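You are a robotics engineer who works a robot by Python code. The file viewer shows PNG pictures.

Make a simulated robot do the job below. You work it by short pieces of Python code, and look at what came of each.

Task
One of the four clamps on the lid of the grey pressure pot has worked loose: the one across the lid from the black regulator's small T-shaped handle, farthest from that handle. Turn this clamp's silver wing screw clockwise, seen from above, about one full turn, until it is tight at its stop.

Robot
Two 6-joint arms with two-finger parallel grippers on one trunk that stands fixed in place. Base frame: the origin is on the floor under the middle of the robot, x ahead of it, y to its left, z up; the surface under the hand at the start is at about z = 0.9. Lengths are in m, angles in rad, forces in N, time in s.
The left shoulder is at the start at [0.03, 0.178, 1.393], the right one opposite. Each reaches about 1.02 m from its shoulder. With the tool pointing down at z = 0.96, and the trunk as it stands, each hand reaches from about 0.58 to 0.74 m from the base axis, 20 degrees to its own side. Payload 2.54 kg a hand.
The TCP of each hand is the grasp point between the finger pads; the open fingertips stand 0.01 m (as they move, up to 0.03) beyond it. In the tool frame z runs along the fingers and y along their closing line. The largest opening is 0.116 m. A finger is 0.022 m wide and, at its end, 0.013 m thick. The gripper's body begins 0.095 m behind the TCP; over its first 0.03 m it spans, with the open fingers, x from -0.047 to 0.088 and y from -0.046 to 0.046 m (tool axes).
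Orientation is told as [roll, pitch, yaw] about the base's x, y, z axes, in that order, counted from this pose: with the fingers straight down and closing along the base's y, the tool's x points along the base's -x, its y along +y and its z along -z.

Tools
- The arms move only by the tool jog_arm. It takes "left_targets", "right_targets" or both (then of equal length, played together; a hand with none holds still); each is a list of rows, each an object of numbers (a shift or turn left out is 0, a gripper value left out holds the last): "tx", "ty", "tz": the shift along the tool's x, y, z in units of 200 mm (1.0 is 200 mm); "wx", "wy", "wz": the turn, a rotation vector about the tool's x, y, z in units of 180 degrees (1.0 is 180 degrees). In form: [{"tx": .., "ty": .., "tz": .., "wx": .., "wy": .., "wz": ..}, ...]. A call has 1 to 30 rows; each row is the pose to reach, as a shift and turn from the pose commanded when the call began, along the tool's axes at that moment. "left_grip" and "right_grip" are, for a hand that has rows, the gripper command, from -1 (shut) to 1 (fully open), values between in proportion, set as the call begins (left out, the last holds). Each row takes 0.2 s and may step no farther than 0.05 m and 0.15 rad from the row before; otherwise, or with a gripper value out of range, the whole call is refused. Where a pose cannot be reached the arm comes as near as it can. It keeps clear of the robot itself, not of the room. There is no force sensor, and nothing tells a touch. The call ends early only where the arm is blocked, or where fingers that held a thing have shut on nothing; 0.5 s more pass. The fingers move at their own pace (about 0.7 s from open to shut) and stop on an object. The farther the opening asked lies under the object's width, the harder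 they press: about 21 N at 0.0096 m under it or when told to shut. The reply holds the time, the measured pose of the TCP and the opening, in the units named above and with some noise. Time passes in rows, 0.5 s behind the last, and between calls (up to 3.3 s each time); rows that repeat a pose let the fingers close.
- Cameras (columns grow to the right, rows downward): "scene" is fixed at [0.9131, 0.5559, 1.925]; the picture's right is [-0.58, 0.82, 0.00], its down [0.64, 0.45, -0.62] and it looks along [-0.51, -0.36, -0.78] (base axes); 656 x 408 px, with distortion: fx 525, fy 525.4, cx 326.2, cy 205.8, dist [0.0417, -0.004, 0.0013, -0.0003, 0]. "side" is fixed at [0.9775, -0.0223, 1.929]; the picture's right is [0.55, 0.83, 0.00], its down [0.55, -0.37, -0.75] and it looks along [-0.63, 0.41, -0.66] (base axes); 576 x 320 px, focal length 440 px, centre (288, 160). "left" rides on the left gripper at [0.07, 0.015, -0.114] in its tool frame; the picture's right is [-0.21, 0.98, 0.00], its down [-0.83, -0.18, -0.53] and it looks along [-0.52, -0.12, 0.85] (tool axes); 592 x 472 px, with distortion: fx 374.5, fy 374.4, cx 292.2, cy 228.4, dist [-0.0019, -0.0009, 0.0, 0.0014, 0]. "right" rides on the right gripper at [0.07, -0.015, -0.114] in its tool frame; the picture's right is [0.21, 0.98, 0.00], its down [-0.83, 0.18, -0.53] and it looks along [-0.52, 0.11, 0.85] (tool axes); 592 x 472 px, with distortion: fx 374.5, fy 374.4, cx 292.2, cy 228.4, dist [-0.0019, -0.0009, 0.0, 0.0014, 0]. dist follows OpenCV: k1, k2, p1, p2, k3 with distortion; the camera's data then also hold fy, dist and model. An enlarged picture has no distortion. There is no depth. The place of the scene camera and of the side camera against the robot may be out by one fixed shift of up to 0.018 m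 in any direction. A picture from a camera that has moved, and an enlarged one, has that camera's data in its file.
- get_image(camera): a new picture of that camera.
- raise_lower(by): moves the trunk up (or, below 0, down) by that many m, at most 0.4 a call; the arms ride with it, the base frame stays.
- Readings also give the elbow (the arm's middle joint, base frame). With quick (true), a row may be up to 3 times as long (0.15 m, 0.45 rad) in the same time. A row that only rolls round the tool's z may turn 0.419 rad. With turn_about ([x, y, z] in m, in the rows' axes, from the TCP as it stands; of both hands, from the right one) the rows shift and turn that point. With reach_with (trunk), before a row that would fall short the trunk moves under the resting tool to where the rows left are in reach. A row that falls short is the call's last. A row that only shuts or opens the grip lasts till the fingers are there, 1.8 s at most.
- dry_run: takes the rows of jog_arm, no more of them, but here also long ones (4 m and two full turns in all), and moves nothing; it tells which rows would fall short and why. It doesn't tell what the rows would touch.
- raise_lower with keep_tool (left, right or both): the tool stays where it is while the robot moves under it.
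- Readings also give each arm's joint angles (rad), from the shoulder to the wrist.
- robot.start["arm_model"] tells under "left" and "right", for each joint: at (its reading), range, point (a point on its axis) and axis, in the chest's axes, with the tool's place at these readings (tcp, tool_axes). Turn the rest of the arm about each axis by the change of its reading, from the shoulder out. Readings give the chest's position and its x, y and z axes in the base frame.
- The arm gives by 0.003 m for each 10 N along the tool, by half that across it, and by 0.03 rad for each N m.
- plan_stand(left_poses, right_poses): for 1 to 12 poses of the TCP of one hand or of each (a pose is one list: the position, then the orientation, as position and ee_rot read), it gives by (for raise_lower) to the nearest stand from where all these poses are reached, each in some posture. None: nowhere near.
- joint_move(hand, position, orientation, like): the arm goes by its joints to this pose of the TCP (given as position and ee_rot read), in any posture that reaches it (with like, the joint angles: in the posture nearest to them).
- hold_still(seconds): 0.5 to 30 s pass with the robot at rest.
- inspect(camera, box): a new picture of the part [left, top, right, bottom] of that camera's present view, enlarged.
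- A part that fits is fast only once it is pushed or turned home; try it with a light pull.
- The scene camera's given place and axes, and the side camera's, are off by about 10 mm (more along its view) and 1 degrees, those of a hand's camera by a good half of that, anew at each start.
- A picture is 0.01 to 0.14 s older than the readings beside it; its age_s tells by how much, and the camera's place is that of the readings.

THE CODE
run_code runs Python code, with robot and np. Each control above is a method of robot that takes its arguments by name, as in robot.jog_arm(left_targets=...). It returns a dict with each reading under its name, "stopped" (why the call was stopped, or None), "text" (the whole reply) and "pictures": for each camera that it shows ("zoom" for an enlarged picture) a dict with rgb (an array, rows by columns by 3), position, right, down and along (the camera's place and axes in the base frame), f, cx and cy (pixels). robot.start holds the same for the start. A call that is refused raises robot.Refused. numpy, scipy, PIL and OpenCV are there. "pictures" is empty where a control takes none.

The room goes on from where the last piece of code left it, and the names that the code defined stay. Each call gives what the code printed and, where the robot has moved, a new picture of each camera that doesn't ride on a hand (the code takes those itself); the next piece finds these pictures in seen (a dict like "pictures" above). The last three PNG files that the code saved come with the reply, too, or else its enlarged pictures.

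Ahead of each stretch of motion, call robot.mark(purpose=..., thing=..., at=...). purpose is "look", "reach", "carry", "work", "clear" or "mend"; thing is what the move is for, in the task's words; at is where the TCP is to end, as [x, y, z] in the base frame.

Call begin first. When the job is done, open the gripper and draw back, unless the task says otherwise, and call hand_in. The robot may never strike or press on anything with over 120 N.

Request:
begin()

```text
The code runs in /workdir/runs/start0.
clock: 0.0
left_position: [0.3223, 0.3581, 1.5245]
left_ee_rot: [-0.001, -0.001, 0.0]
left_grip_width: 0.1161
left_joint angles: [0.557, -0.243, 0.0, 1.461, 0.002, 1.569, -0.557]
left_elbow: [-0.0453, 0.1325, 1.739]
right_position: [0.5146, 0.019, 1.4545]
right_ee_rot: [0.0, 0.002, 0.002]
right_grip_width: 0.1161
right_joint angles: [-0.386, 0.272, 0.0, 1.669, 0.0, 1.569, 0.386]
right_elbow: [0.1186, -0.1406, 1.7342]
trunk travel left (down, up): [-0.441, 0.099]
chest position: [0.003, 0.0012, 1.3914]
chest axes: [[1.0, 0.0, -0.002], [0.0, 1.0, -0.0008], [0.002, 0.0008, 1.0]]
at 0 s; pictures: scene, side
```

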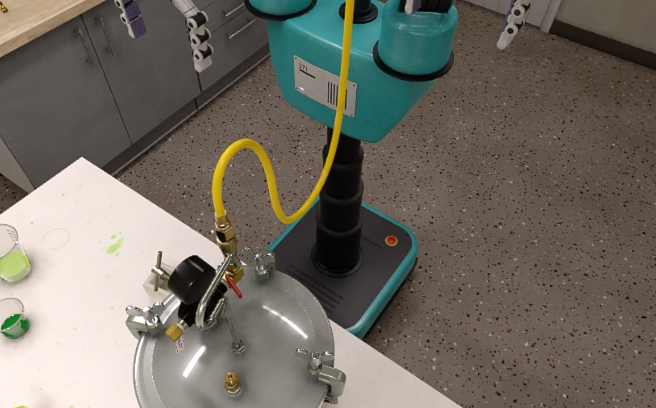

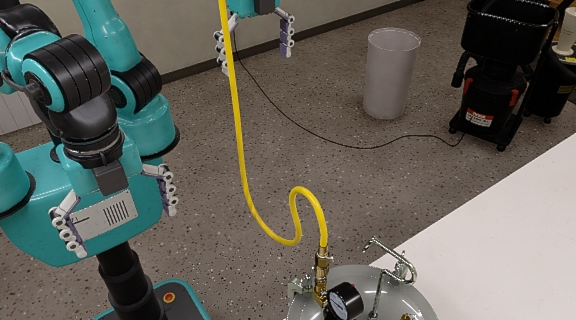

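```python
from PIL import Image
import json
print({k:v for k,v in robot.start.items() if k not in('pictures','text')})
def save(p,name,scale=1):
    im=Image.fromarray(np.asarray(p['rgb']).astype('uint8'))
    if scale!=1: im=im.resize((int(im.width*scale),int(im.height*scale)),Image.LANCZOS)
    im.save(name)
def meta(p): return {k:(v if k!='rgb' else v.shape) for k,v in p.items()}
L0=robot.get_image(camera='left')['pictures']['left']; R0=robot.get_image(camera='right')['pictures']['right']
save(L0,'l.png',1.5); save(R0,'r.png',1.5)
print(meta(L0),meta(R0))
z=robot.inspect(camera='scene',box=[100,210,380,408])['pictures']['zoom']; save(z,'z.png'); print(meta(z))
S0=robot.start['pictures']['scene']; D0=robot.start['pictures']['side']; print(meta(S0),meta(D0))
```

```text
{'stopped': None, 'clock': 0.0, 'left_position': [0.3223, 0.3581, 1.5245], 'left_ee_rot': [-0.001, -0.001, 0.0], 'left_grip_width': 0.1161, 'left_joint angles': [0.557, -0.243, 0.0, 1.461, 0.002, 1.569, -0.557], 'left_elbow': [-0.0453, 0.1325, 1.739], 'right_position': [0.5146, 0.019, 1.4545], 'right_ee_rot': [0.0, 0.002, 0.002], 'right_grip_width': 0.1161, 'right_joint angles': [-0.386, 0.272, 0.0, 1.669, 0.0, 1.569, 0.386], 'right_elbow': [0.1186, -0.1406, 1.7342], 'trunk travel left (down, up)': [-0.441, 0.099], 'chest position': [0.003, 0.0012, 1.3914], 'chest axes': [[1.0, 0.0, -0.002], [0.0, 1.0, -0.0008], [0.002, 0.0008, 1.0]], 'arm_model': {'left': {'at': [0.55624, -0.2433, 0.0, 1.46032, 0.00105, 1.56818, -0.55659], 'range': [[-2.25147, 2.25147], [-0.90757, 1.46608], [0.0, 0.0], [0.48869, 2.9147], [-2.86234, 2.86234], [-2.00713, 2.00713], [-3.00197, 3.00197]], 'point': [[0.0276, 0.1771, -0.1622], [0.0272, 0.177, 0.0015], [0.0053, 0.1634, 0.1044], [-0.0458, 0.1317, 0.3445], [0.2296, 0.303, 0.3812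], [0.3146, 0.3558, 0.3814], [0.3149, 0.3559, 0.3164]], 'axis': [[-0.002, -0.0008, 1.0], [0.0, 0.0, 0.0], [0.0, 0.0, 0.0], [0.0, 0.0, 0.0], [-0.8493, -0.528, -0.0021], [-0.528, 0.8493, -0.0014], [-0.0047, -0.0013, 1.0]], 'slides': [False, False, False, False, False, False, False], 'tcp': [0.3157, 0.3561, 0.1364], 'tool_axes': [[-1.0, 0.0003, -0.0047], [0.0003, 1.0, 0.0013], [0.0047, 0.0013, -1.0]]}, 'right': {'at': [-0.38642, 0.27175, 0.0, 1.66906, -0.00052, 1.56975, 0.38642], 'range': [[-2.25147, 2.25147], [-0.90757, 1.46608], [0.0, 0.0], [0.48869, 2.9147], [-2.86234, 2.86234], [-2.00713, 2.00713], [-3.00197, 3.00197]], 'point': [[0.0276, -0.1791, -0.1625], [0.0272, -0.1793, 0.0012], [0.0534, -0.1686, 0.1035], [0.1145, -0.1438, 0.3421], [0.4154, -0.0213, 0.3107], [0.508, 0.0164, 0.3109], [0.5082, 0.0164, 0.2459]], 'axis': [[0.002, 0.0008, -1.0], [0.0, 0.0, 0.0], [0.0, 0.0, 0.0], [0.0, 0.0, 0.0], [0.9263, 0.3769, 0.0021], [-0.3769, 0.9263, -0.0004], [0.0031, 0.0008, -1.0]], 'slides': [False, False, False, False, False, False, False], 'tcp': [0.5088, 0.0166, 0.0659], 'tool_axes': [[-1.0, 0.0, -0.0031], [0.0, 1.0, 0.0008], [0.0031, 0.0008, -1.0]]}}}
{'position': array([0.2523, 0.3733, 1.639 ]), 'right': array([ 0.2144,  0.9767, -0.0018]), 'down': array([ 0.8255, -0.1802,  0.535 ]), 'along': array([ 0.5221, -0.1162, -0.8449]), 'f': 374.5, 'cx': 292.2, 'cy': 228.4, 'fy': 374.4, 'dist': array([-0.0019, -0.0009,  0.    ,  0.0014,  0.    ]), 'model': 'radial', 'age_s': 0.109, 'rgb': (472, 592, 3)} {'position': array([0.4443, 0.0039, 1.5685]), 'right': array([-0.215 ,  0.9766,  0.0012]), 'down': array([0.8267, 0.1814, 0.5326]), 'along': array([ 0.5199,  0.1155, -0.8464]), 'f': 374.5, 'cx': 292.2, 'cy': 228.4, 'fy': 374.4, 'dist': array([-0.0019, -0.0009,  0.    ,  0.0014,  0.    ]),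 'model': 'radial', 'age_s': 0.125, 'rgb': (472, 592, 3)}
{'position': array([0.9131, 0.5559, 1.925 ]), 'right': array([-0.578 ,  0.8161,  0.    ]), 'down': array([ 0.638 ,  0.4519, -0.6235]), 'along': array([-0.5088, -0.3604, -0.7818]), 'f': 1099.9, 'cx': 506.6, 'cy': -8.5, 'age_s': 0.105, 'rgb': (412, 656, 3)}
{'position': array([0.9131, 0.5559, 1.925 ]), 'right': array([-0.578 ,  0.8161,  0.    ]), 'down': array([ 0.638 ,  0.4519, -0.6235]), 'along': array([-0.5088, -0.3604, -0.7818]), 'f': 525.0, 'cx': 326.2, 'cy': 205.8, 'fy': 525.4, 'dist': array([ 0.0417, -0.004 ,  0.0013, -0.0003,  0.    ]), 'model': 'radial', 'age_s': 0.105, 'rgb': (408, 656, 3)} {'position': array([ 0.9775, -0.0223,  1.929 ]), 'right': array([0.5516, 0.8341, 0.    ]), 'down': array([ 0.552 , -0.3651, -0.7497]), 'along': array([-0.6253,  0.4135, -0.6618]), 'f': 439.6, 'cx': 288.0, 'cy': 160.0, 'age_s': 0.118, 'rgb': (320, 576, 3)}
at 0 s; pictures: l.png, r.png, z.png
```

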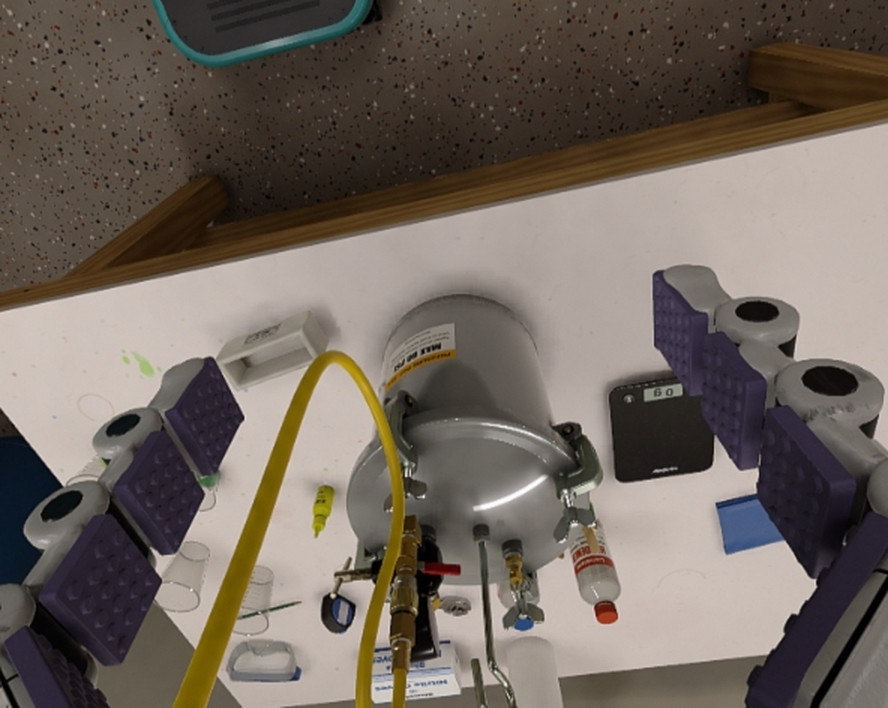

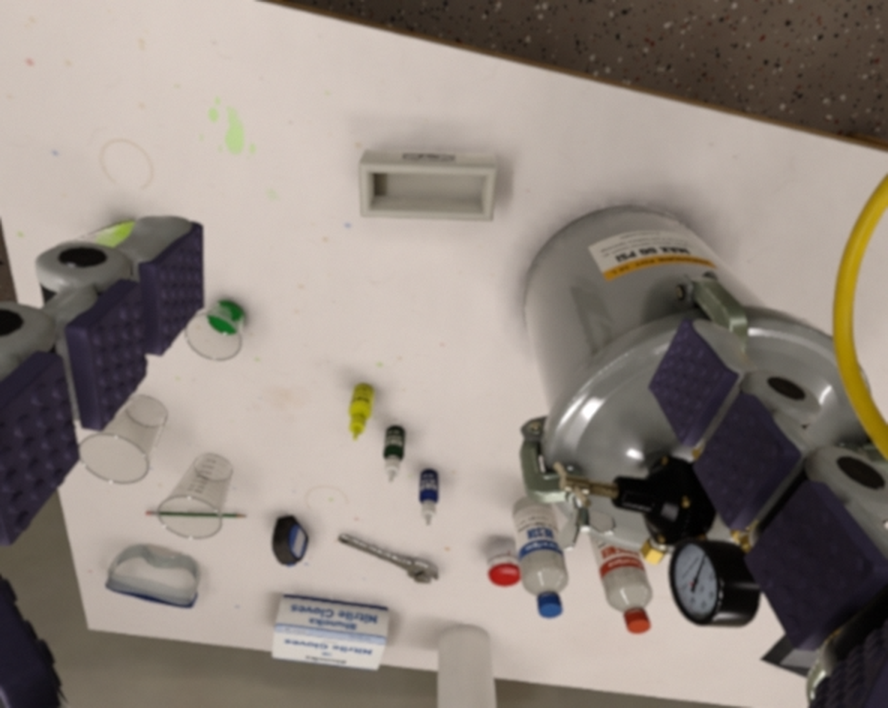

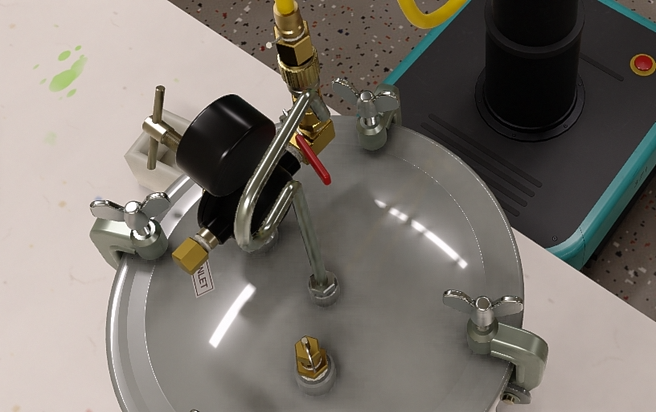

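```python
Z1=robot.inspect(camera='scene',box=[270,325,380,405])['pictures']['zoom']; save(Z1,'z1.png',1.5); print(meta(Z1))
Z2=robot.inspect(camera='left',box=[335,270,445,380])['pictures']['zoom']; save(Z2,'z2.png',1.5); print(meta(Z2))
Z3=robot.inspect(camera='left',box=[200,240,440,472])['pictures']['zoom']; save(Z3,'z3.png',2); print(meta(Z3))
```

```text
{'position': array([0.9131, 0.5559, 1.925 ]), 'right': array([-0.578 ,  0.8161,  0.    ]), 'down': array([ 0.638 ,  0.4519, -0.6235]), 'along': array([-0.5088, -0.3604, -0.7818]), 'f': 2738.5, 'cx': 334.2, 'cy': -619.2, 'age_s': 0.105, 'rgb': (412, 656, 3)}
{'position': array([0.2523, 0.3733, 1.639 ]), 'right': array([ 0.2144,  0.9767, -0.0018]), 'down': array([ 0.8255, -0.1802,  0.535 ]), 'along': array([ 0.5221, -0.1162, -0.8449]), 'f': 1620.4, 'cx': -126.6, 'cy': -180.0, 'age_s': 0.109, 'rgb': (476, 592, 3)}
{'position': array([0.2523, 0.3733, 1.639 ]), 'right': array([ 0.2144,  0.9767, -0.0018]), 'down': array([ 0.8255, -0.1802,  0.535 ]), 'along': array([ 0.5221, -0.1162, -0.8449]), 'f': 767.1, 'cx': 239.6, 'cy': -23.9, 'age_s': 0.109, 'rgb': (476, 592, 3)}
at 0 s; pictures: z1.png, z2.png, z3.png
```

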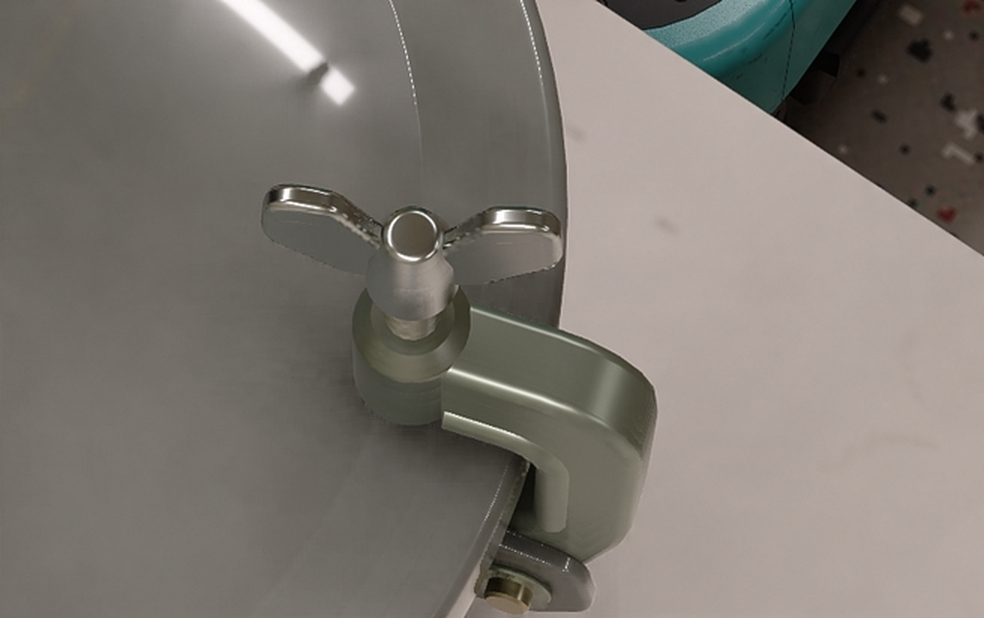

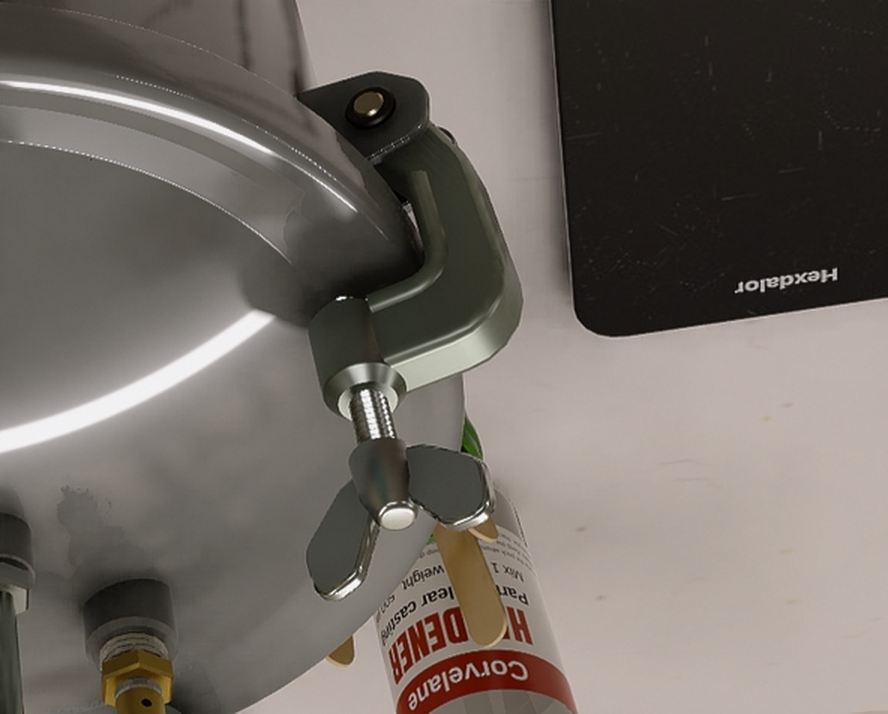

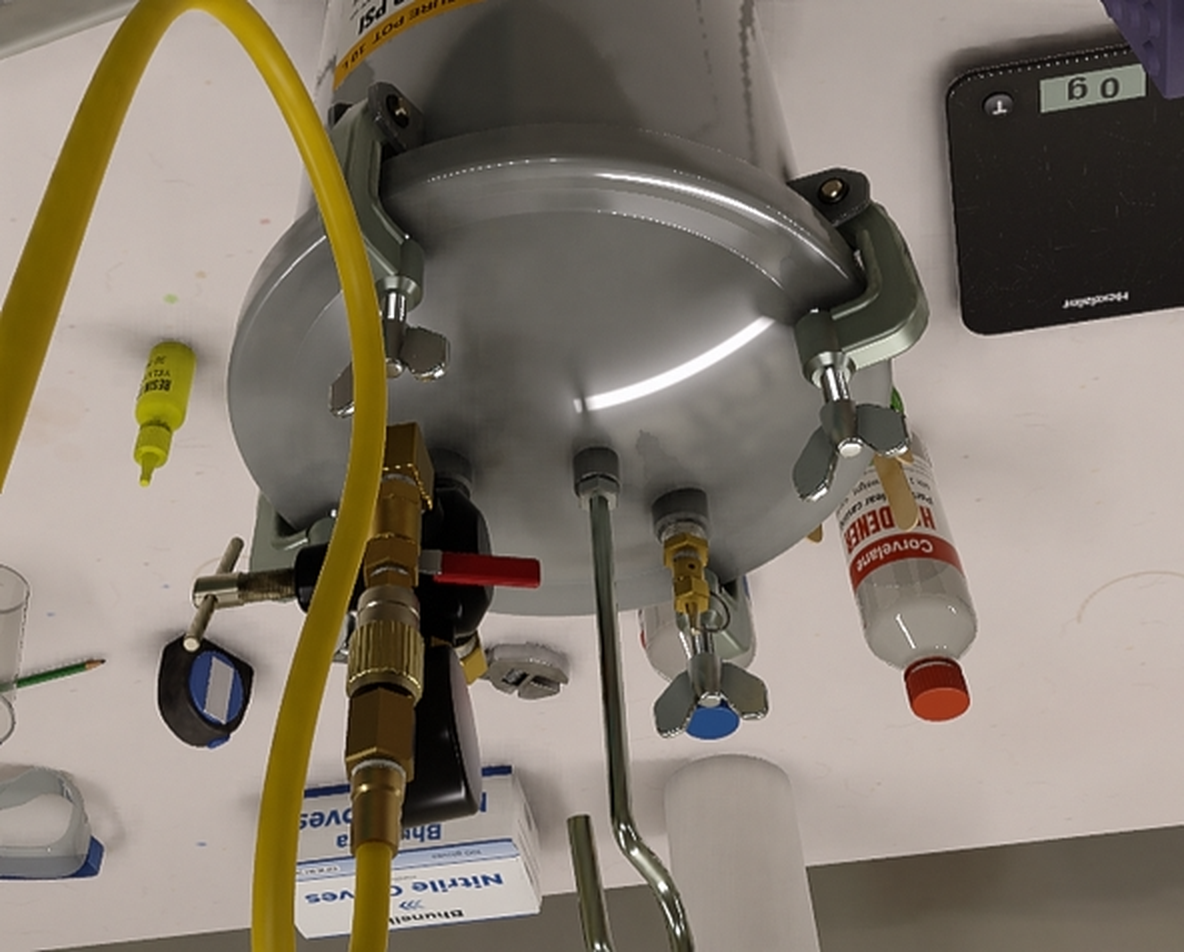

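```python
import cv2
def ray(p,u,v):
    if 'dist' in p:
        K=np.array([[p['f'],0,p['cx']],[0,p.get('fy',p['f']),p['cy']],[0,0,1.]])
        x,y=cv2.undistortPoints(np.array([[[u,v]]],float),K,np.array(p['dist'],float))[0,0]
    else: x,y=(u-p['cx'])/p['f'],(v-p['cy'])/p['f']
    d=np.array(p['along'])+x*np.array(p['right'])+y*np.array(p['down'])
    return np.array(p['position'],float),d/np.linalg.norm(d)
def tri(*rs):
    A=np.zeros((3,3));b=np.zeros(3)
    for o,d in rs:
        M=np.eye(3)-np.outer(d,d);A+=M;b+=M@o
    x=np.linalg.solve(A,b)
    return x.round(4),[round(float(np.linalg.norm(np.cross(x-o,d))),4) for o,d in rs]
def proj(p,X):
    d=np.array(X)-p['position']; z=d@p['along']
    return np.array([p['cx']+p['f']*(d@p['right'])/z,p['cy']+p['f']*(d@p['down'])/z])
def atz(r,zz):
    o,d=r; return (o+d*(zz-o[2])/d[2]).round(4)
def r_(p,u,v,s): return ray(p,(u+.5)/s-.5,(v+.5)/s-.5)
print('hub',tri(r_(Z1,412,235,1.5),r_(Z2,397,517,1.5)))
print('wing +y',tri(r_(Z1,530,215,1.5),r_(Z2,478,520,1.5)))
print('wing -y',tri(r_(Z1,295,192,1.5),r_(Z2,335,592,1.5)))
print('near clamp hub',tri(r_(z,366,97,1),r_(Z3,395,369,2)))
print('T hub',tri(r_(z,153,126,1),r_(Z3,208,592,2)))
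print('center nut',tri(r_(z,322,284,1),r_(Z3,598,492,2)))
print('relief',tri(r_(z,307,340,1),r_(Z3,695,625,2)))
print('hook end',tri(r_(z,308,95,1),r_(Z3,579,820,2)))
Z4=robot.inspect(camera='side',box=[270,210,460,320])['pictures']['zoom']; save(Z4,'z4.png',2); print(meta(Z4))
Z5=robot.inspect(camera='right',box=[330,250,592,472])['pictures']['zoom']; save(Z5,'z5.png',1.5); print(meta(Z5))
```

```text
hub (array([0.7007, 0.3974, 1.2838]), [0.0088, 0.0088])
wing +y (array([0.6907, 0.4133, 1.2951]), [0.0084, 0.0084])
wing -y (array([0.7094, 0.3809, 1.2943]), [0.0091, 0.0091])
near clamp hub (array([0.63  , 0.2497, 1.2856]), [0.0126, 0.0126])
T hub (array([0.7325, 0.1505, 1.2866]), [0.0141, 0.0141])
center nut (array([0.7415, 0.3016, 1.2562]), [0.0112, 0.0112])
relief (array([0.7813, 0.33  , 1.2899]), [0.0104, 0.0104])
hook end (array([0.7014, 0.2884, 1.405 ]), [0.0179, 0.0179])
{'position': array([ 0.9775, -0.0223,  1.929 ]), 'right': array([0.5516, 0.8341, 0.    ]), 'down': array([ 0.552 , -0.3651, -0.7497]), 'along': array([-0.6253,  0.4135, -0.6618]), 'f': 1278.8, 'cx': 64.0, 'cy': -145.5, 'age_s': 0.118, 'rgb': (320, 576, 3)}
{'position': array([0.4443, 0.0039, 1.5685]), 'right': array([-0.215 ,  0.9766,  0.0012]), 'down': array([0.8267, 0.1814, 0.5326]), 'along': array([ 0.5199,  0.1155, -0.8464]), 'f': 802.3, 'cx': -62.4, 'cy': -46.3, 'age_s': 0.125, 'rgb': (476, 592, 3)}
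at 0 s; pictures: z4.png, z5.png
```

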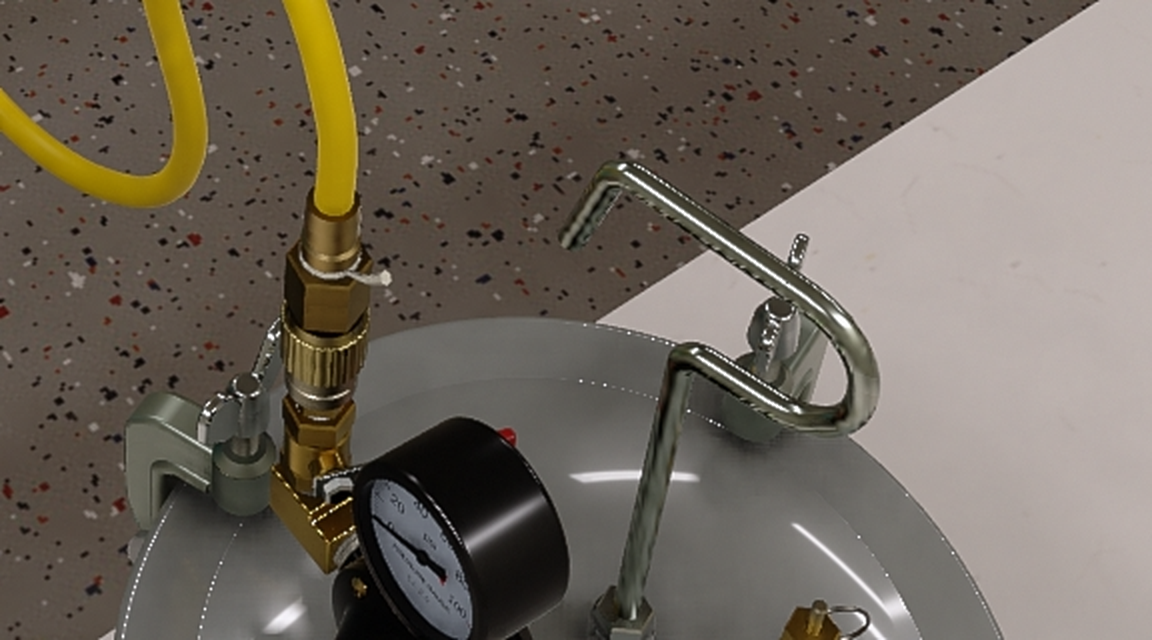

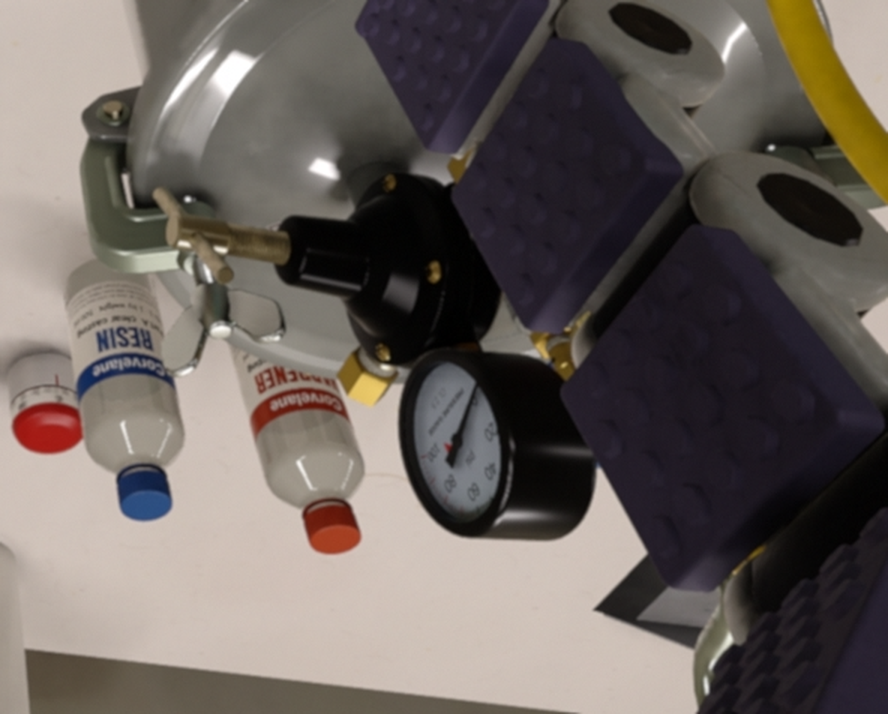

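```python
Z6=robot.inspect(camera='scene',box=[110,230,290,345])['pictures']['zoom']; save(Z6,'z6.png',2); print(meta(Z6))
Z7=robot.inspect(camera='scene',box=[0,140,320,340])['pictures']['zoom']; save(Z7,'z7.png',2); print(meta(Z7))
Z8=robot.inspect(camera='left',box=[30,180,270,372])['pictures']['zoom']; save(Z8,'z8.png',2); print(meta(Z8))
```

```text
{'position': array([0.9131, 0.5559, 1.925 ]), 'right': array([-0.578 ,  0.8161,  0.    ]), 'down': array([ 0.638 ,  0.4519, -0.6235]), 'along': array([-0.5088, -0.3604, -0.7818]), 'f': 1886.0, 'cx': 778.1, 'cy': -86.0, 'age_s': 0.105, 'rgb': (412, 656, 3)}
{'position': array([0.9131, 0.5559, 1.925 ]), 'right': array([-0.578 ,  0.8161,  0.    ]), 'down': array([ 0.638 ,  0.4519, -0.6235]), 'along': array([-0.5088, -0.3604, -0.7818]), 'f': 1084.3, 'cx': 666.0, 'cy': 135.6, 'age_s': 0.105, 'rgb': (412, 656, 3)}
{'position': array([0.2523, 0.3733, 1.639 ]), 'right': array([ 0.2144,  0.9767, -0.0018]), 'down': array([ 0.8255, -0.1802,  0.535 ]), 'along': array([ 0.5221, -0.1162, -0.8449]), 'f': 919.3, 'cx': 646.5, 'cy': 120.6, 'age_s': 0.109, 'rgb': (476, 592, 3)}
at 0 s; pictures: z6.png, z7.png, z8.png
```

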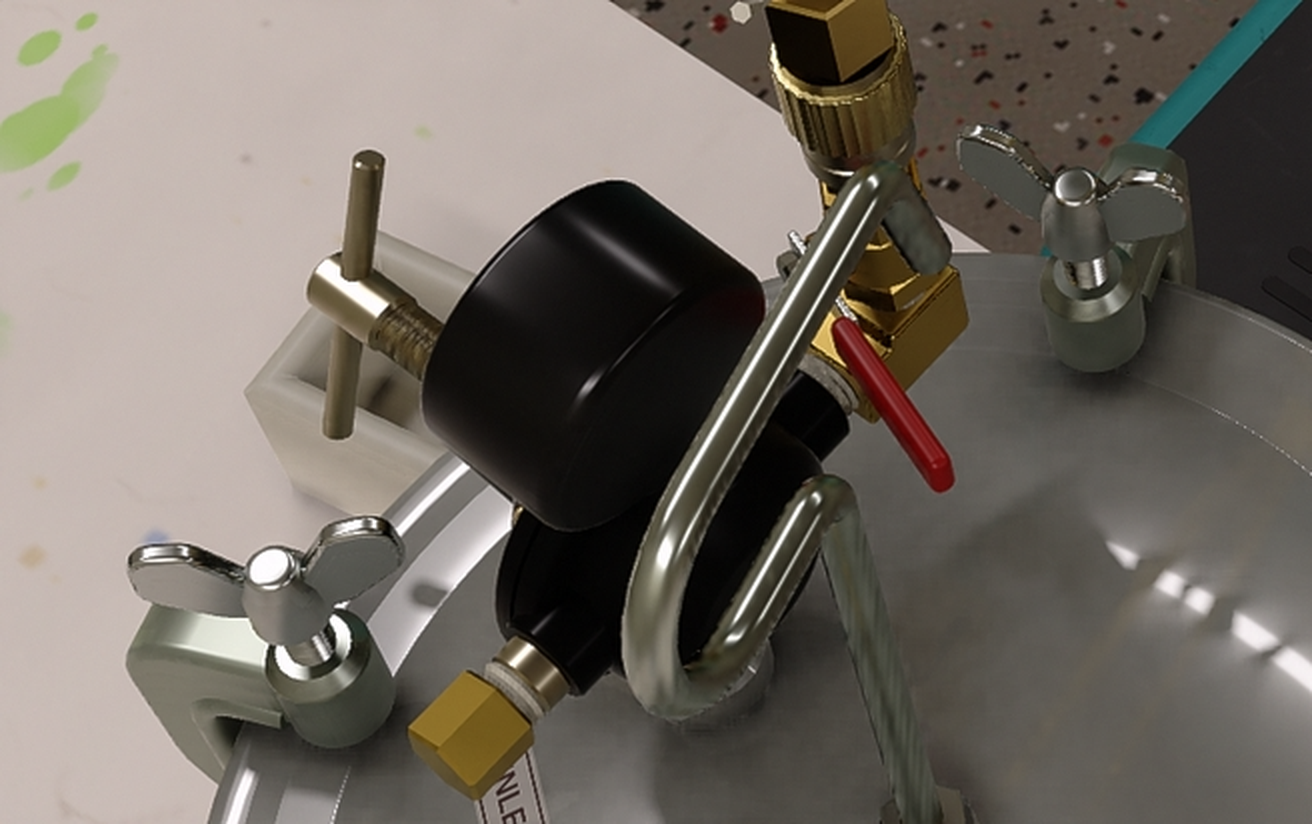

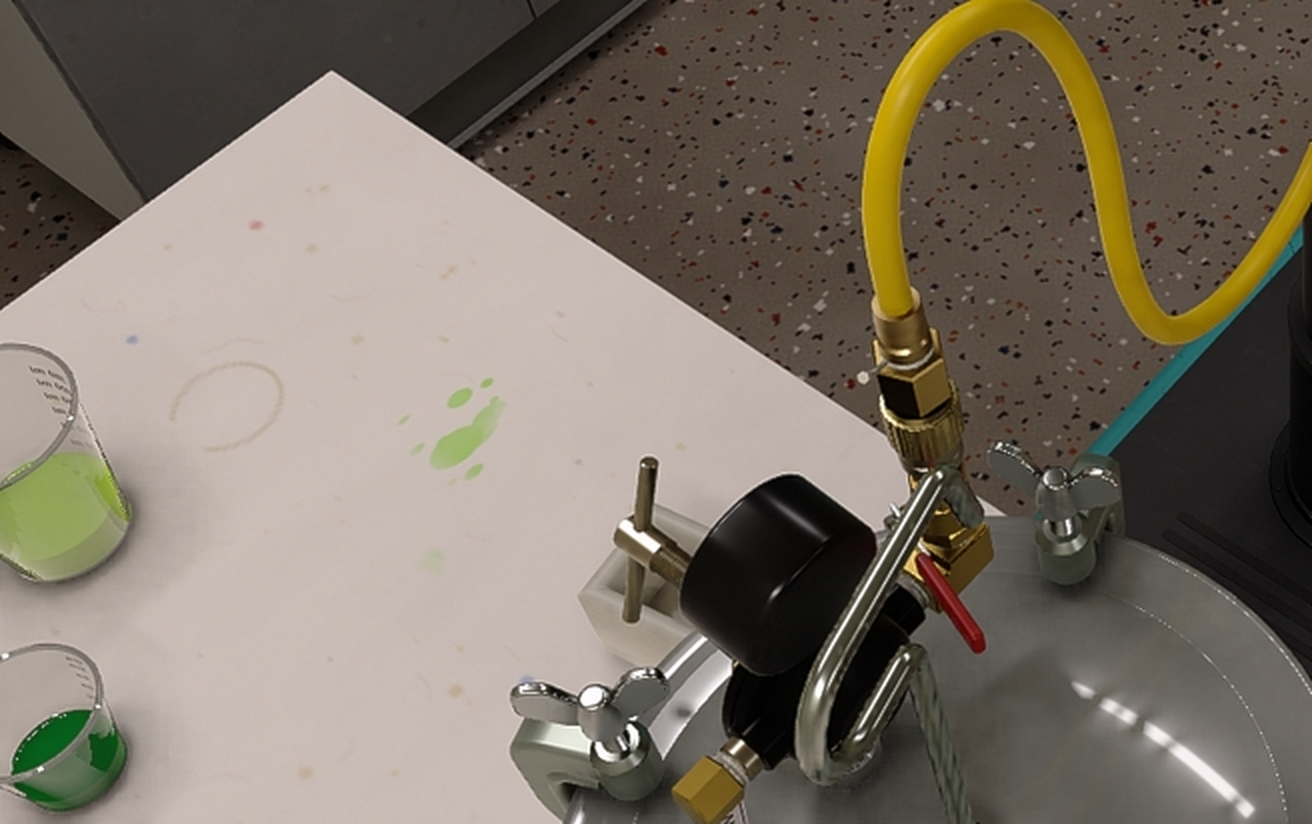

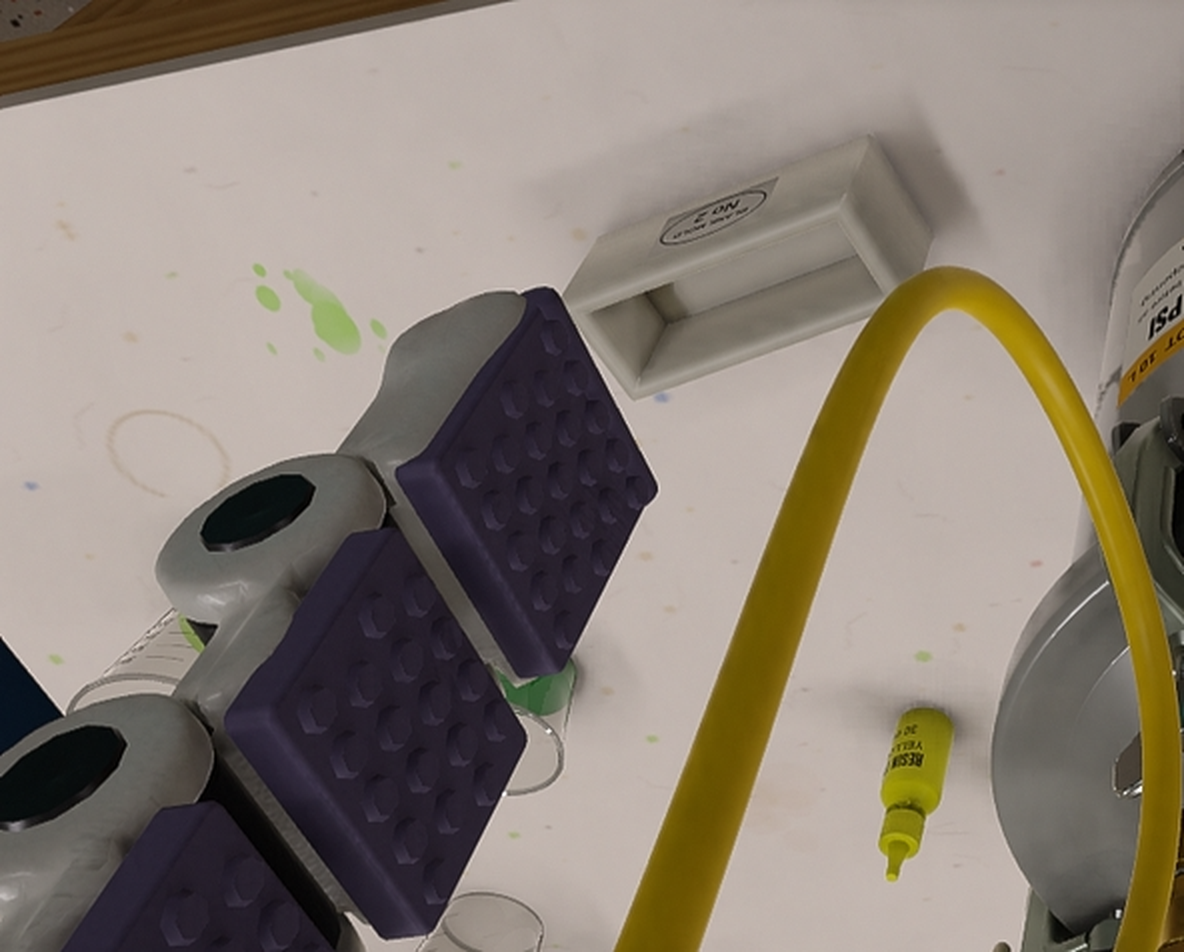

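```python
from scipy.optimize import least_squares
from scipy.spatial.transform import Rotation as Rot
obs=[]
def O(n,c,p,u,v,s): obs.append((n,c,p,(u+.5)/s-.5,(v+.5)/s-.5))
O('hub','scene',Z1,412,235,1.5);O('hub','left',Z2,397,517,1.5);O('hub','side',Z4,779,306,2)
O('near','scene',Z6,1075,185,2);O('near','left',Z3,395,369,2);O('near','side',Z4,245,383,2)
O('rightc','scene',Z6,271,566,2);O('rightc','right',Z5,221,329,1.5)
O('Ttop','scene',Z6,369,158,2);O('Ttop','right',Z5,225,275,1.5);O('Ttop','left',Z3,192,644,2)
O('hookend','scene',Z6,933,258,2);O('hookend','left',Z3,579,820,2);O('hookend','side',Z4,570,240,2)
O('red','scene',Z6,941,470,2);O('red','left',Z3,539,582,2);O('red','side',Z4,508,432,2)
O('g1','scene',Z7,460,398,2);O('g1','left',Z8,268,298,2);O('g1','right',R0,213,115,1.5)
O('blue1','scene',Z7,132,340,2);O('blue1','left',Z8,31,486,2);O('blue1','right',R0,55,153,1.5)
O('blue2','scene',Z6,154,538,2);O('blue2','left',Z8,661,398,2);O('blue2','right',R0,348,226,1.5)
O('g2','scene',Z6,423,132,2);O('g2','left',Z8,455,165,2)
O('relief','scene',z,307,340,1);O('relief','side',Z4,819,605,2)
cams=['scene','side','left','right']
sig={'scene':(.010,.015),'side':(.010,.015),'left':(.004,.007),'right':(.004,.007)}
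def frame(p): return np.array([p['right'],p['down'],p['along']]).T
def cray(c,p,u,v,cal):
    o,d=ray(p,u,v);F=frame(p);k=cal[c]
    return o+F@k[:3], F@Rot.from_rotvec(k[3:]).apply(np.linalg.solve(F,d))
def BA(obs,extra=None):
    names=sorted({o[0] for o in obs})
    X0=[tri(*[ray(*o[2:]) for o in obs if o[0]==n])[0] for n in names]
    def un(x): return {c:x[6*i:6*i+6] for i,c in enumerate(cams)},{n:x[24+3*i:27+3*i] for i,n in enumerate(names)}
    def f(x):
        cal,P=un(x);r=[]
        for n,c,p,u,v in obs:
            o,d=cray(c,p,u,v,cal);e=P[n]-o;e/=np.linalg.norm(e)
            r+=list(np.cross(e,d)/(.004 if n in('red','hookend') else .0012))
        for c in cams: r+=list(cal[c][:3]/sig[c][0])+list(cal[c][3:]/sig[c][1])
        t=[P[n][2] for n in('g1','g2','blue1','blue2')];r+=list((np.array(t)-np.mean(t))/.001)
        r.append((P['near'][2]-P['rightc'][2])/.001)
        if extra: r+=extra(cal,P)
        return np.array(r)
    s=least_squares(f,np.r_[np.zeros(24),np.ravel(X0)])
    cov=np.linalg.inv(s.jac.T@s.jac);sd=un(np.sqrt(np.diag(cov)))
    cal,P=un(s.x);print('cost',s.cost)
    for c in cams: print(c,cal[c].round(4),sd[0][c].round(4))
    for n in names: print(n,P[n].round(4),sd[1][n].round(4))
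    return cal,P,s
cal,P,s=BA(obs)
def cr(c,p,u,v,s=1): return cray(c,p,(u+.5)/s-.5,(v+.5)/s-.5,cal)
print('hook corner',tri(cr('scene',Z6,880,180,2),cr('side',Z4,618,174,2)))
print('stem top',tri(cr('scene',Z6,830,495,2),cr('side',Z4,688,355,2),cr('left',Z3,625,835,2)))
print('wing+',tri(cr('scene',Z1,530,215,1.5),cr('left',Z2,478,520,1.5)))
print('wing-',tri(cr('scene',Z1,295,192,1.5),cr('left',Z2,335,592,1.5)))
print('far clamp',atz(cr('left',Z3,711,699,2),P['near'][2]))
# hose
def pl(pts,n=40):
    pts=np.array(pts,float);return np.vstack([np.linspace(a,b,n) for a,b in zip(pts[:-1],pts[1:])])
hs=[(350,3),(345,70),(335,140),(320,187),(288,220)]
hd=pl([(222,0),(232,80),(240,150),(247,195),(262,225),(288,243)])
for u,v in hs:
    b=min((tri(cr('scene',S0,u,v),cr('side',D0,*q)) for q in hd),key=lambda t:t[1][0]);print('hose',b)
print('hose top',tri(cr('scene',S0,245,143),cr('side',D0,299,189)))
```

```text
cost 8.73164226754763
scene [ 0.0043  0.0121  0.0178 -0.0097  0.0126 -0.0091] [0.0045 0.0057 0.0063 0.0065 0.0055 0.0057]
side [ 0.0043 -0.0016  0.0037  0.0029  0.0084  0.0143] [0.0071 0.0074 0.007  0.0097 0.0092 0.0097]
left [-0.0004 -0.0021 -0.0052  0.0029 -0.0022 -0.0001] [0.0033 0.0034 0.0032 0.0051 0.0044 0.0047]
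right [-0.003   0.0042  0.0022 -0.0085 -0.0031  0.0018] [0.0034 0.0033 0.0033 0.0054 0.0058 0.0046]
Ttop [0.7177 0.1628 1.3079] [0.0042 0.0035 0.0046]
blue1 [ 0.7022 -0.3935  0.9119] [0.006  0.0096 0.0101]
blue2 [ 0.7182 -0.054   0.9122] [0.0055 0.0056 0.0099]
g1 [ 0.622  -0.2157  0.9119] [0.005  0.0072 0.01  ]
g2 [ 0.5734 -0.0941  0.9119] [0.0047 0.0062 0.01  ]
hookend [0.706  0.3027 1.3919] [0.0043 0.0037 0.0044]
hub [0.7027 0.4066 1.2763] [0.0042 0.0039 0.005 ]
near [0.631  0.2579 1.2749] [0.0038 0.0034 0.0048]
red [0.7051 0.2928 1.3108] [0.0045 0.0038 0.0051]
relief [0.7817 0.3404 1.2844] [0.0046 0.0037 0.0052]
rightc [0.7794 0.1917 1.275 ] [0.0046 0.0037 0.0049]
hook corner (array([0.7143, 0.3055, 1.4256]), [0.0005, 0.0005])
stem top (array([0.7425, 0.3115, 1.3783]), [0.001, 0.0004, 0.0008])
wing+ (array([0.6932, 0.4225, 1.2875]), [0.0003, 0.0003])
wing- (array([0.7114, 0.39  , 1.2867]), [0.0005, 0.0005])
far clamp [0.8439 0.3374 1.2749]
hose (array([0.42  , 0.2535, 1.5583]), [0.0004, 0.0004])
hose (array([0.4227, 0.2531, 1.463 ]), [0.0007, 0.0007])
hose (array([0.4367, 0.2508, 1.3428]), [0.0005, 0.0005])
hose (array([0.4783, 0.2539, 1.2765]), [0.0003, 0.0003])
hose (array([0.5666, 0.2607, 1.2934]), [0.0011, 0.0011])
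hose top (array([0.6154, 0.2469, 1.48  ]), [0.0001, 0.0001])
at 0 s; pictures: none, as the robot has not moved
```

```python
R00=np.diag([-1.,1,-1])
def RM(rpy): return Rot.from_euler('xyz',rpy).as_matrix()@R00
def RY(deg): return RM([0,0,np.radians(deg)])
cmd={'p':np.array(robot.start['left_position']),'R':RM(robot.start['left_ee_rot'])}
def rows_for(poses):
    out=[]
    for p,R in poses:
        t=cmd['R'].T@(np.array(p)-cmd['p'])/.2; w=Rot.from_matrix(cmd['R'].T@R).as_rotvec()/np.pi
        out.append(dict(zip(['tx','ty','tz','wx','wy','wz'],map(float,np.r_[t,w]))))
    return out
H=P['hub']
ps=[([H[0],H[1],1.365],RY(-61)),([H[0],H[1],1.28],RY(-61)),([H[0],H[1],1.28],RY(-150)),([H[0],H[1],1.28],RY(-60)),([H[0],H[1],1.28],RY(50))]
print(robot.dry_run(left_targets=rows_for(ps))['text'])
Z9=robot.inspect(camera='side',box=[0,0,320,270])['pictures']['zoom']; save(Z9,'z9.png',2); print(meta(Z9))
Z10=robot.inspect(camera='side',box=[195,0,315,80])['pictures']['zoom']; save(Z10,'z10.png',2)
def onaxis(r,H):
    return tri(r,(np.array(H),np.array([0,0,1.])))
print('hub bottom',onaxis(cr('left',Z2,378,455,1.5),H),'boss top',onaxis(cr('left',Z2,368,402,1.5),H))
```

```text
every row is in reach
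{'position': array([ 0.9775, -0.0223,  1.929 ]), 'right': array([0.5516, 0.8341, 0.    ]), 'down': array([ 0.552 , -0.3651, -0.7497]), 'along': array([-0.6253,  0.4135, -0.6618]), 'f': 521.0, 'cx': 341.3, 'cy': 189.6, 'age_s': 0.118, 'rgb': (320, 576, 3)}
hub bottom (array([0.7027, 0.4059, 1.2585]), [0.0006, 0.0006]) boss top (array([0.7027, 0.4063, 1.2428]), [0.0003, 0.0003])
at 0 s; pictures: scene, side, z9.png, z10.png
```

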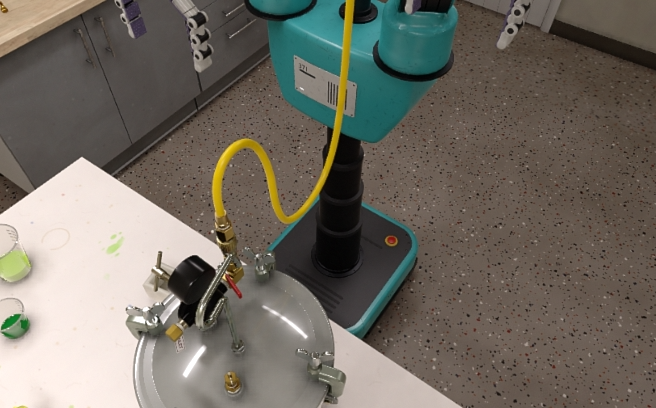

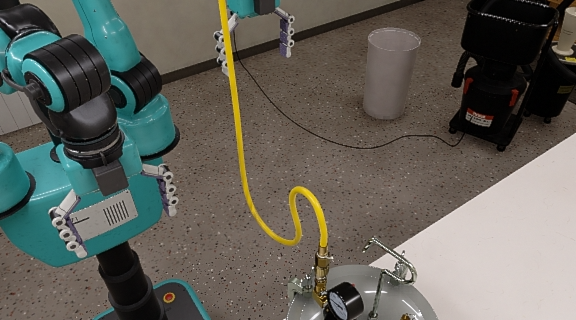

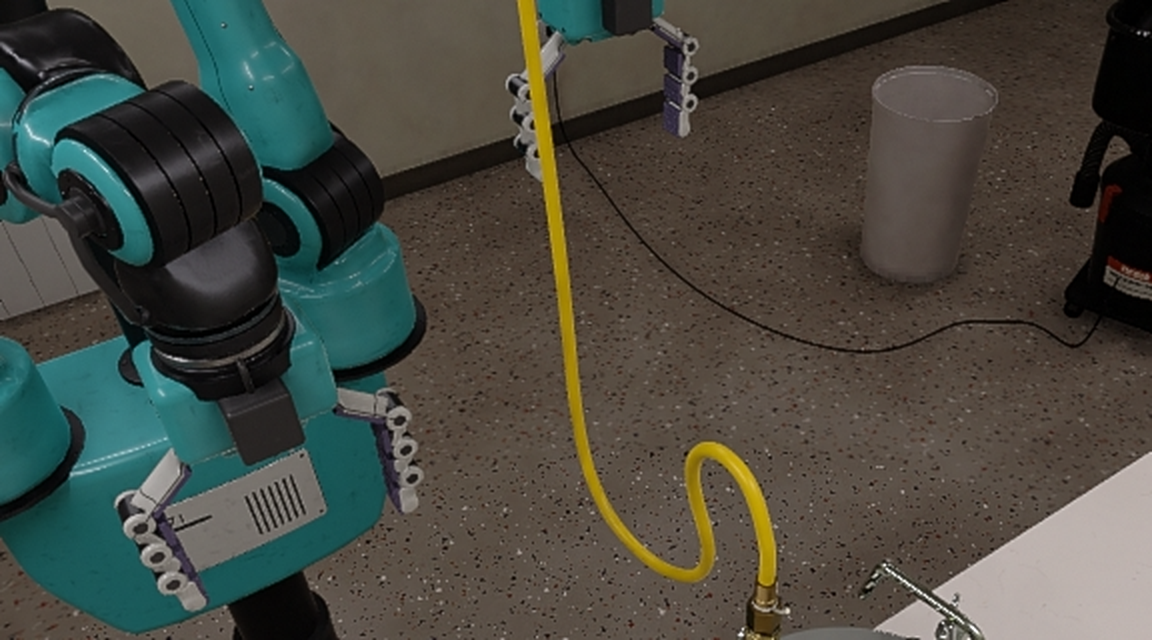

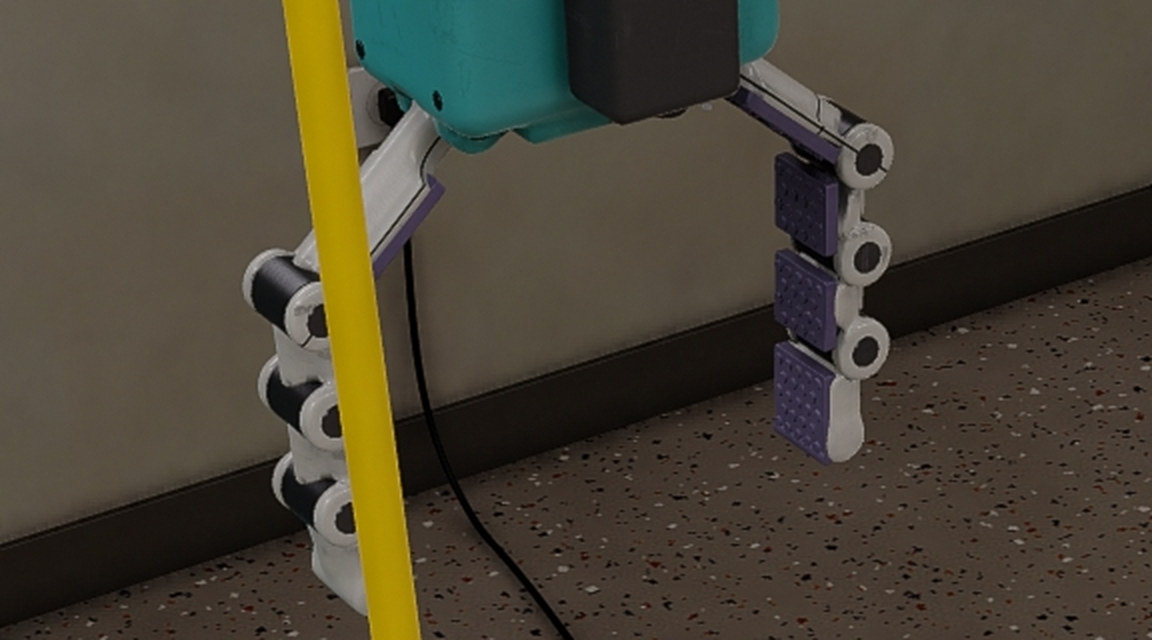

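```python
state={'yaw':0.}
def ease(n): 
    t=np.arange(1,n+1)/n; return (1-np.cos(np.pi*t))/2
def show(r):
    print('t',r['clock'],'stopped',r['stopped'],'p',r['left_position'],'rot deg',np.degrees(r['left_ee_rot']).round(2),'w',r['left_grip_width'],'q',r['left_joint angles'],'chest',r['chest position'])
def play(poses,grip=None):
    kw={} if grip is None else {'left_grip':float(grip)}
    r=robot.jog_arm(left_targets=rows_for(poses),**kw)
    cmd['p'],cmd['R']=np.array(poses[-1][0],float),poses[-1][1]
    show(r); return r
def G(w): return 2*w/.116-1
def go(p,yaw,n,grip=None):
    p0=cmd['p'].copy();y0=state['yaw'];p=np.array(p,float)
    r=play([(p0+(p-p0)*s,RY(y0+(yaw-y0)*s)) for s in ease(n)],grip);state['yaw']=yaw;return r
tgt=[0.695,0.418,1.355]
robot.mark(purpose='reach',thing="the loose clamp's silver wing screw",at=tgt)
r1=go(tgt,-61,15,G(0.036)); print(r1['text'])
L1=robot.get_image(camera='left')['pictures']['left']; save(L1,'l1.png',2); print(meta(L1))
```

```text
t 4.3 stopped None p [0.6936, 0.4179, 1.3569] rot deg [-6.000e-02  6.000e-02 -6.091e+01] w 0.0358 q [0.347, 0.885, 0.0, 1.606, 0.0, 1.569, -1.412] chest [0.005, 0.0015, 1.391]
clock: 4.3
left_position: [0.6936, 0.4179, 1.3569]
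left_ee_rot: [-0.001, 0.001, -1.063]
left_grip_width: 0.0358
left_joint angles: [0.347, 0.885, 0.0, 1.606, 0.0, 1.569, -1.412]
left_elbow: [0.2862, 0.2722, 1.6169]
right_position: [0.5143, 0.0195, 1.4545]
right_ee_rot: [-0.002, 0.002, 0.002]
right_grip_width: 0.1161
right_joint angles: [-0.387, 0.265, 0.0, 1.669, -0.002, 1.569, 0.387]
right_elbow: [0.1181, -0.1426, 1.7325]
left joints allow a turn about the tool's z of: [1.571, -4.363]
trunk travel left (down, up): [-0.441, 0.099]
chest position: [0.005, 0.0015, 1.391]
chest axes: [[1.0, 0.0, -0.0033], [0.0, 1.0, -0.0012], [0.0033, 0.0012, 1.0]]
{'position': array([0.6722, 0.4861, 1.4701]), 'right': array([ 0.9584,  0.2854, -0.0012]), 'down': array([ 0.2419, -0.81  ,  0.5342]), 'along': array([ 0.1515, -0.5123, -0.8453]), 'f': 374.5, 'cx': 292.2, 'cy': 228.4, 'fy': 374.4, 'dist': array([-0.0019, -0.0009,  0.    ,  0.0014,  0.    ]), 'model': 'radial', 'age_s': 0.126, 'rgb': (472, 592, 3)}
at 4 s; pictures: scene, side, l1.png
```

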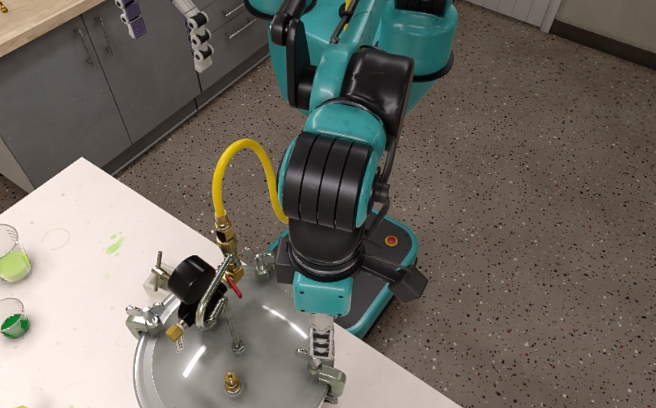

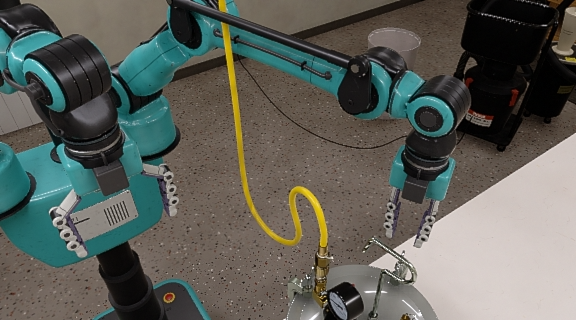

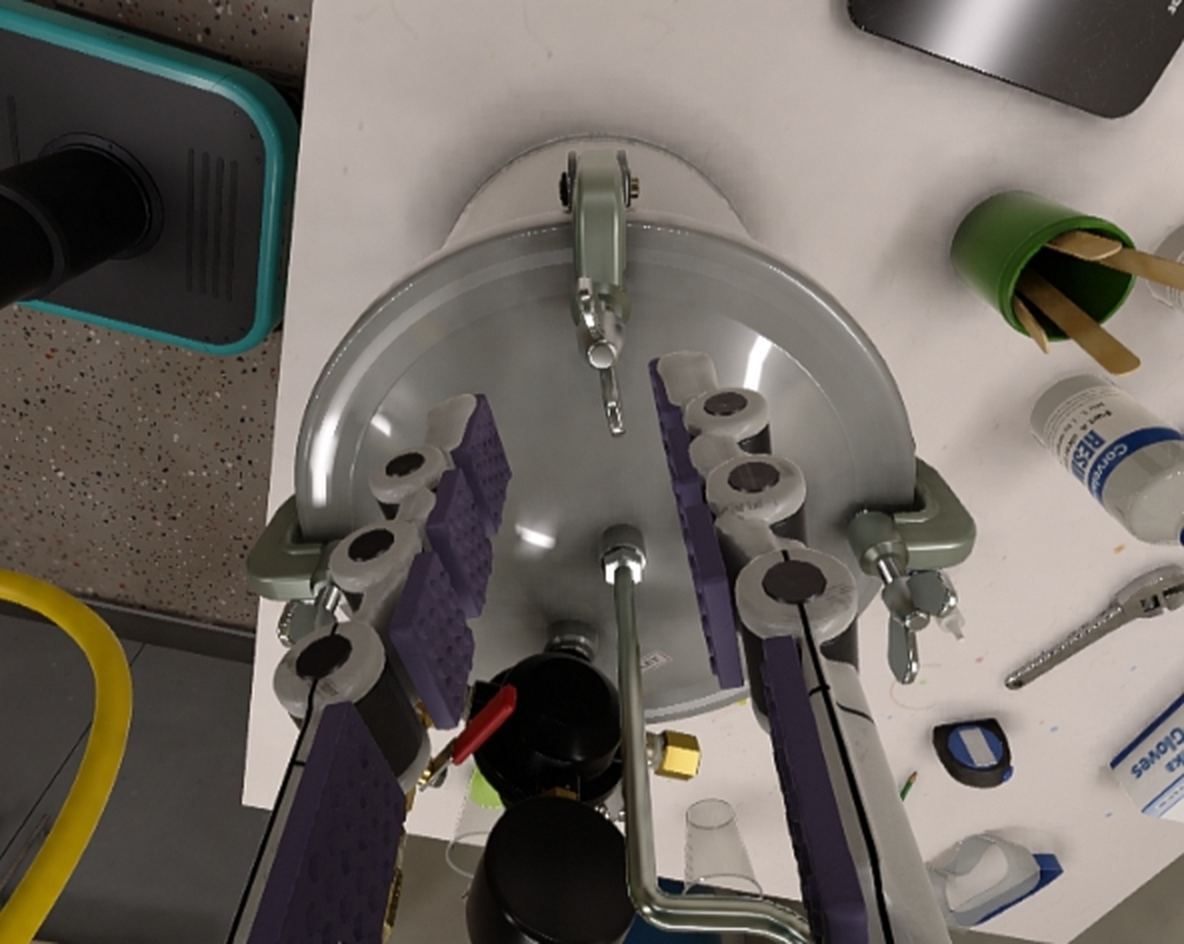

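```python
S1,D1=seen['scene'],seen['side']
A1=robot.inspect(camera='side',box=[160,0,300,80])['pictures']['zoom']; save(A1,'a1.png',2)
A2=robot.inspect(camera='scene',box=[255,0,425,110])['pictures']['zoom']; save(A2,'a2.png',2)
def yel(p,row):
    a=np.asarray(p['rgb'])[row].astype(int); m=(a[:,0]-a[:,2]>70)&(a[:,1]-a[:,2]>50); return np.where(m)[0]
for row in(1,30,80,150,200): print(row,yel(D0,row),yel(D1,row))
for row in(1,5,10): print(row,yel(S0,row),yel(S1,row))
print('rod pivot',tri(cr('scene',S1,281,25),cr('side',D1,356,67)))
```

```text
1 [218 219 220 221 222 223 224 225] [218 219 220 221 222 223 224]
30 [222 223 224 225 226 227 228] [223 224 225 226 227 228]
80 [229 230 231 232 233 234 235] [229 230 231 232 233 234 235]
150 [238 239 240 241 242 243] [238 239 240 241 242]
200 [246 247 248 249 250 251 289 290 291 292 293 294 295 309 310 311 312 313
 314 315 316 317] [246 247 248 249 250 251 289 290 291 292 293 294 295 308 309 310 311 312
 313 314 315 316 317]
1 [346 347 348 349 350 351 352 353 354] [346 347 348 349 350]
5 [  1   2 345 346 347 348 349 350 351 352 353] [  1   2 345 346 347 348]
10 [  2   3   4   5 345 346 347 348 349 350 351 352 353] [2 3 4 5]
rod pivot (array([0.6279, 0.3195, 1.6613]), [0.0022, 0.0022])
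at 4 s; pictures: a1.png, a2.png
```

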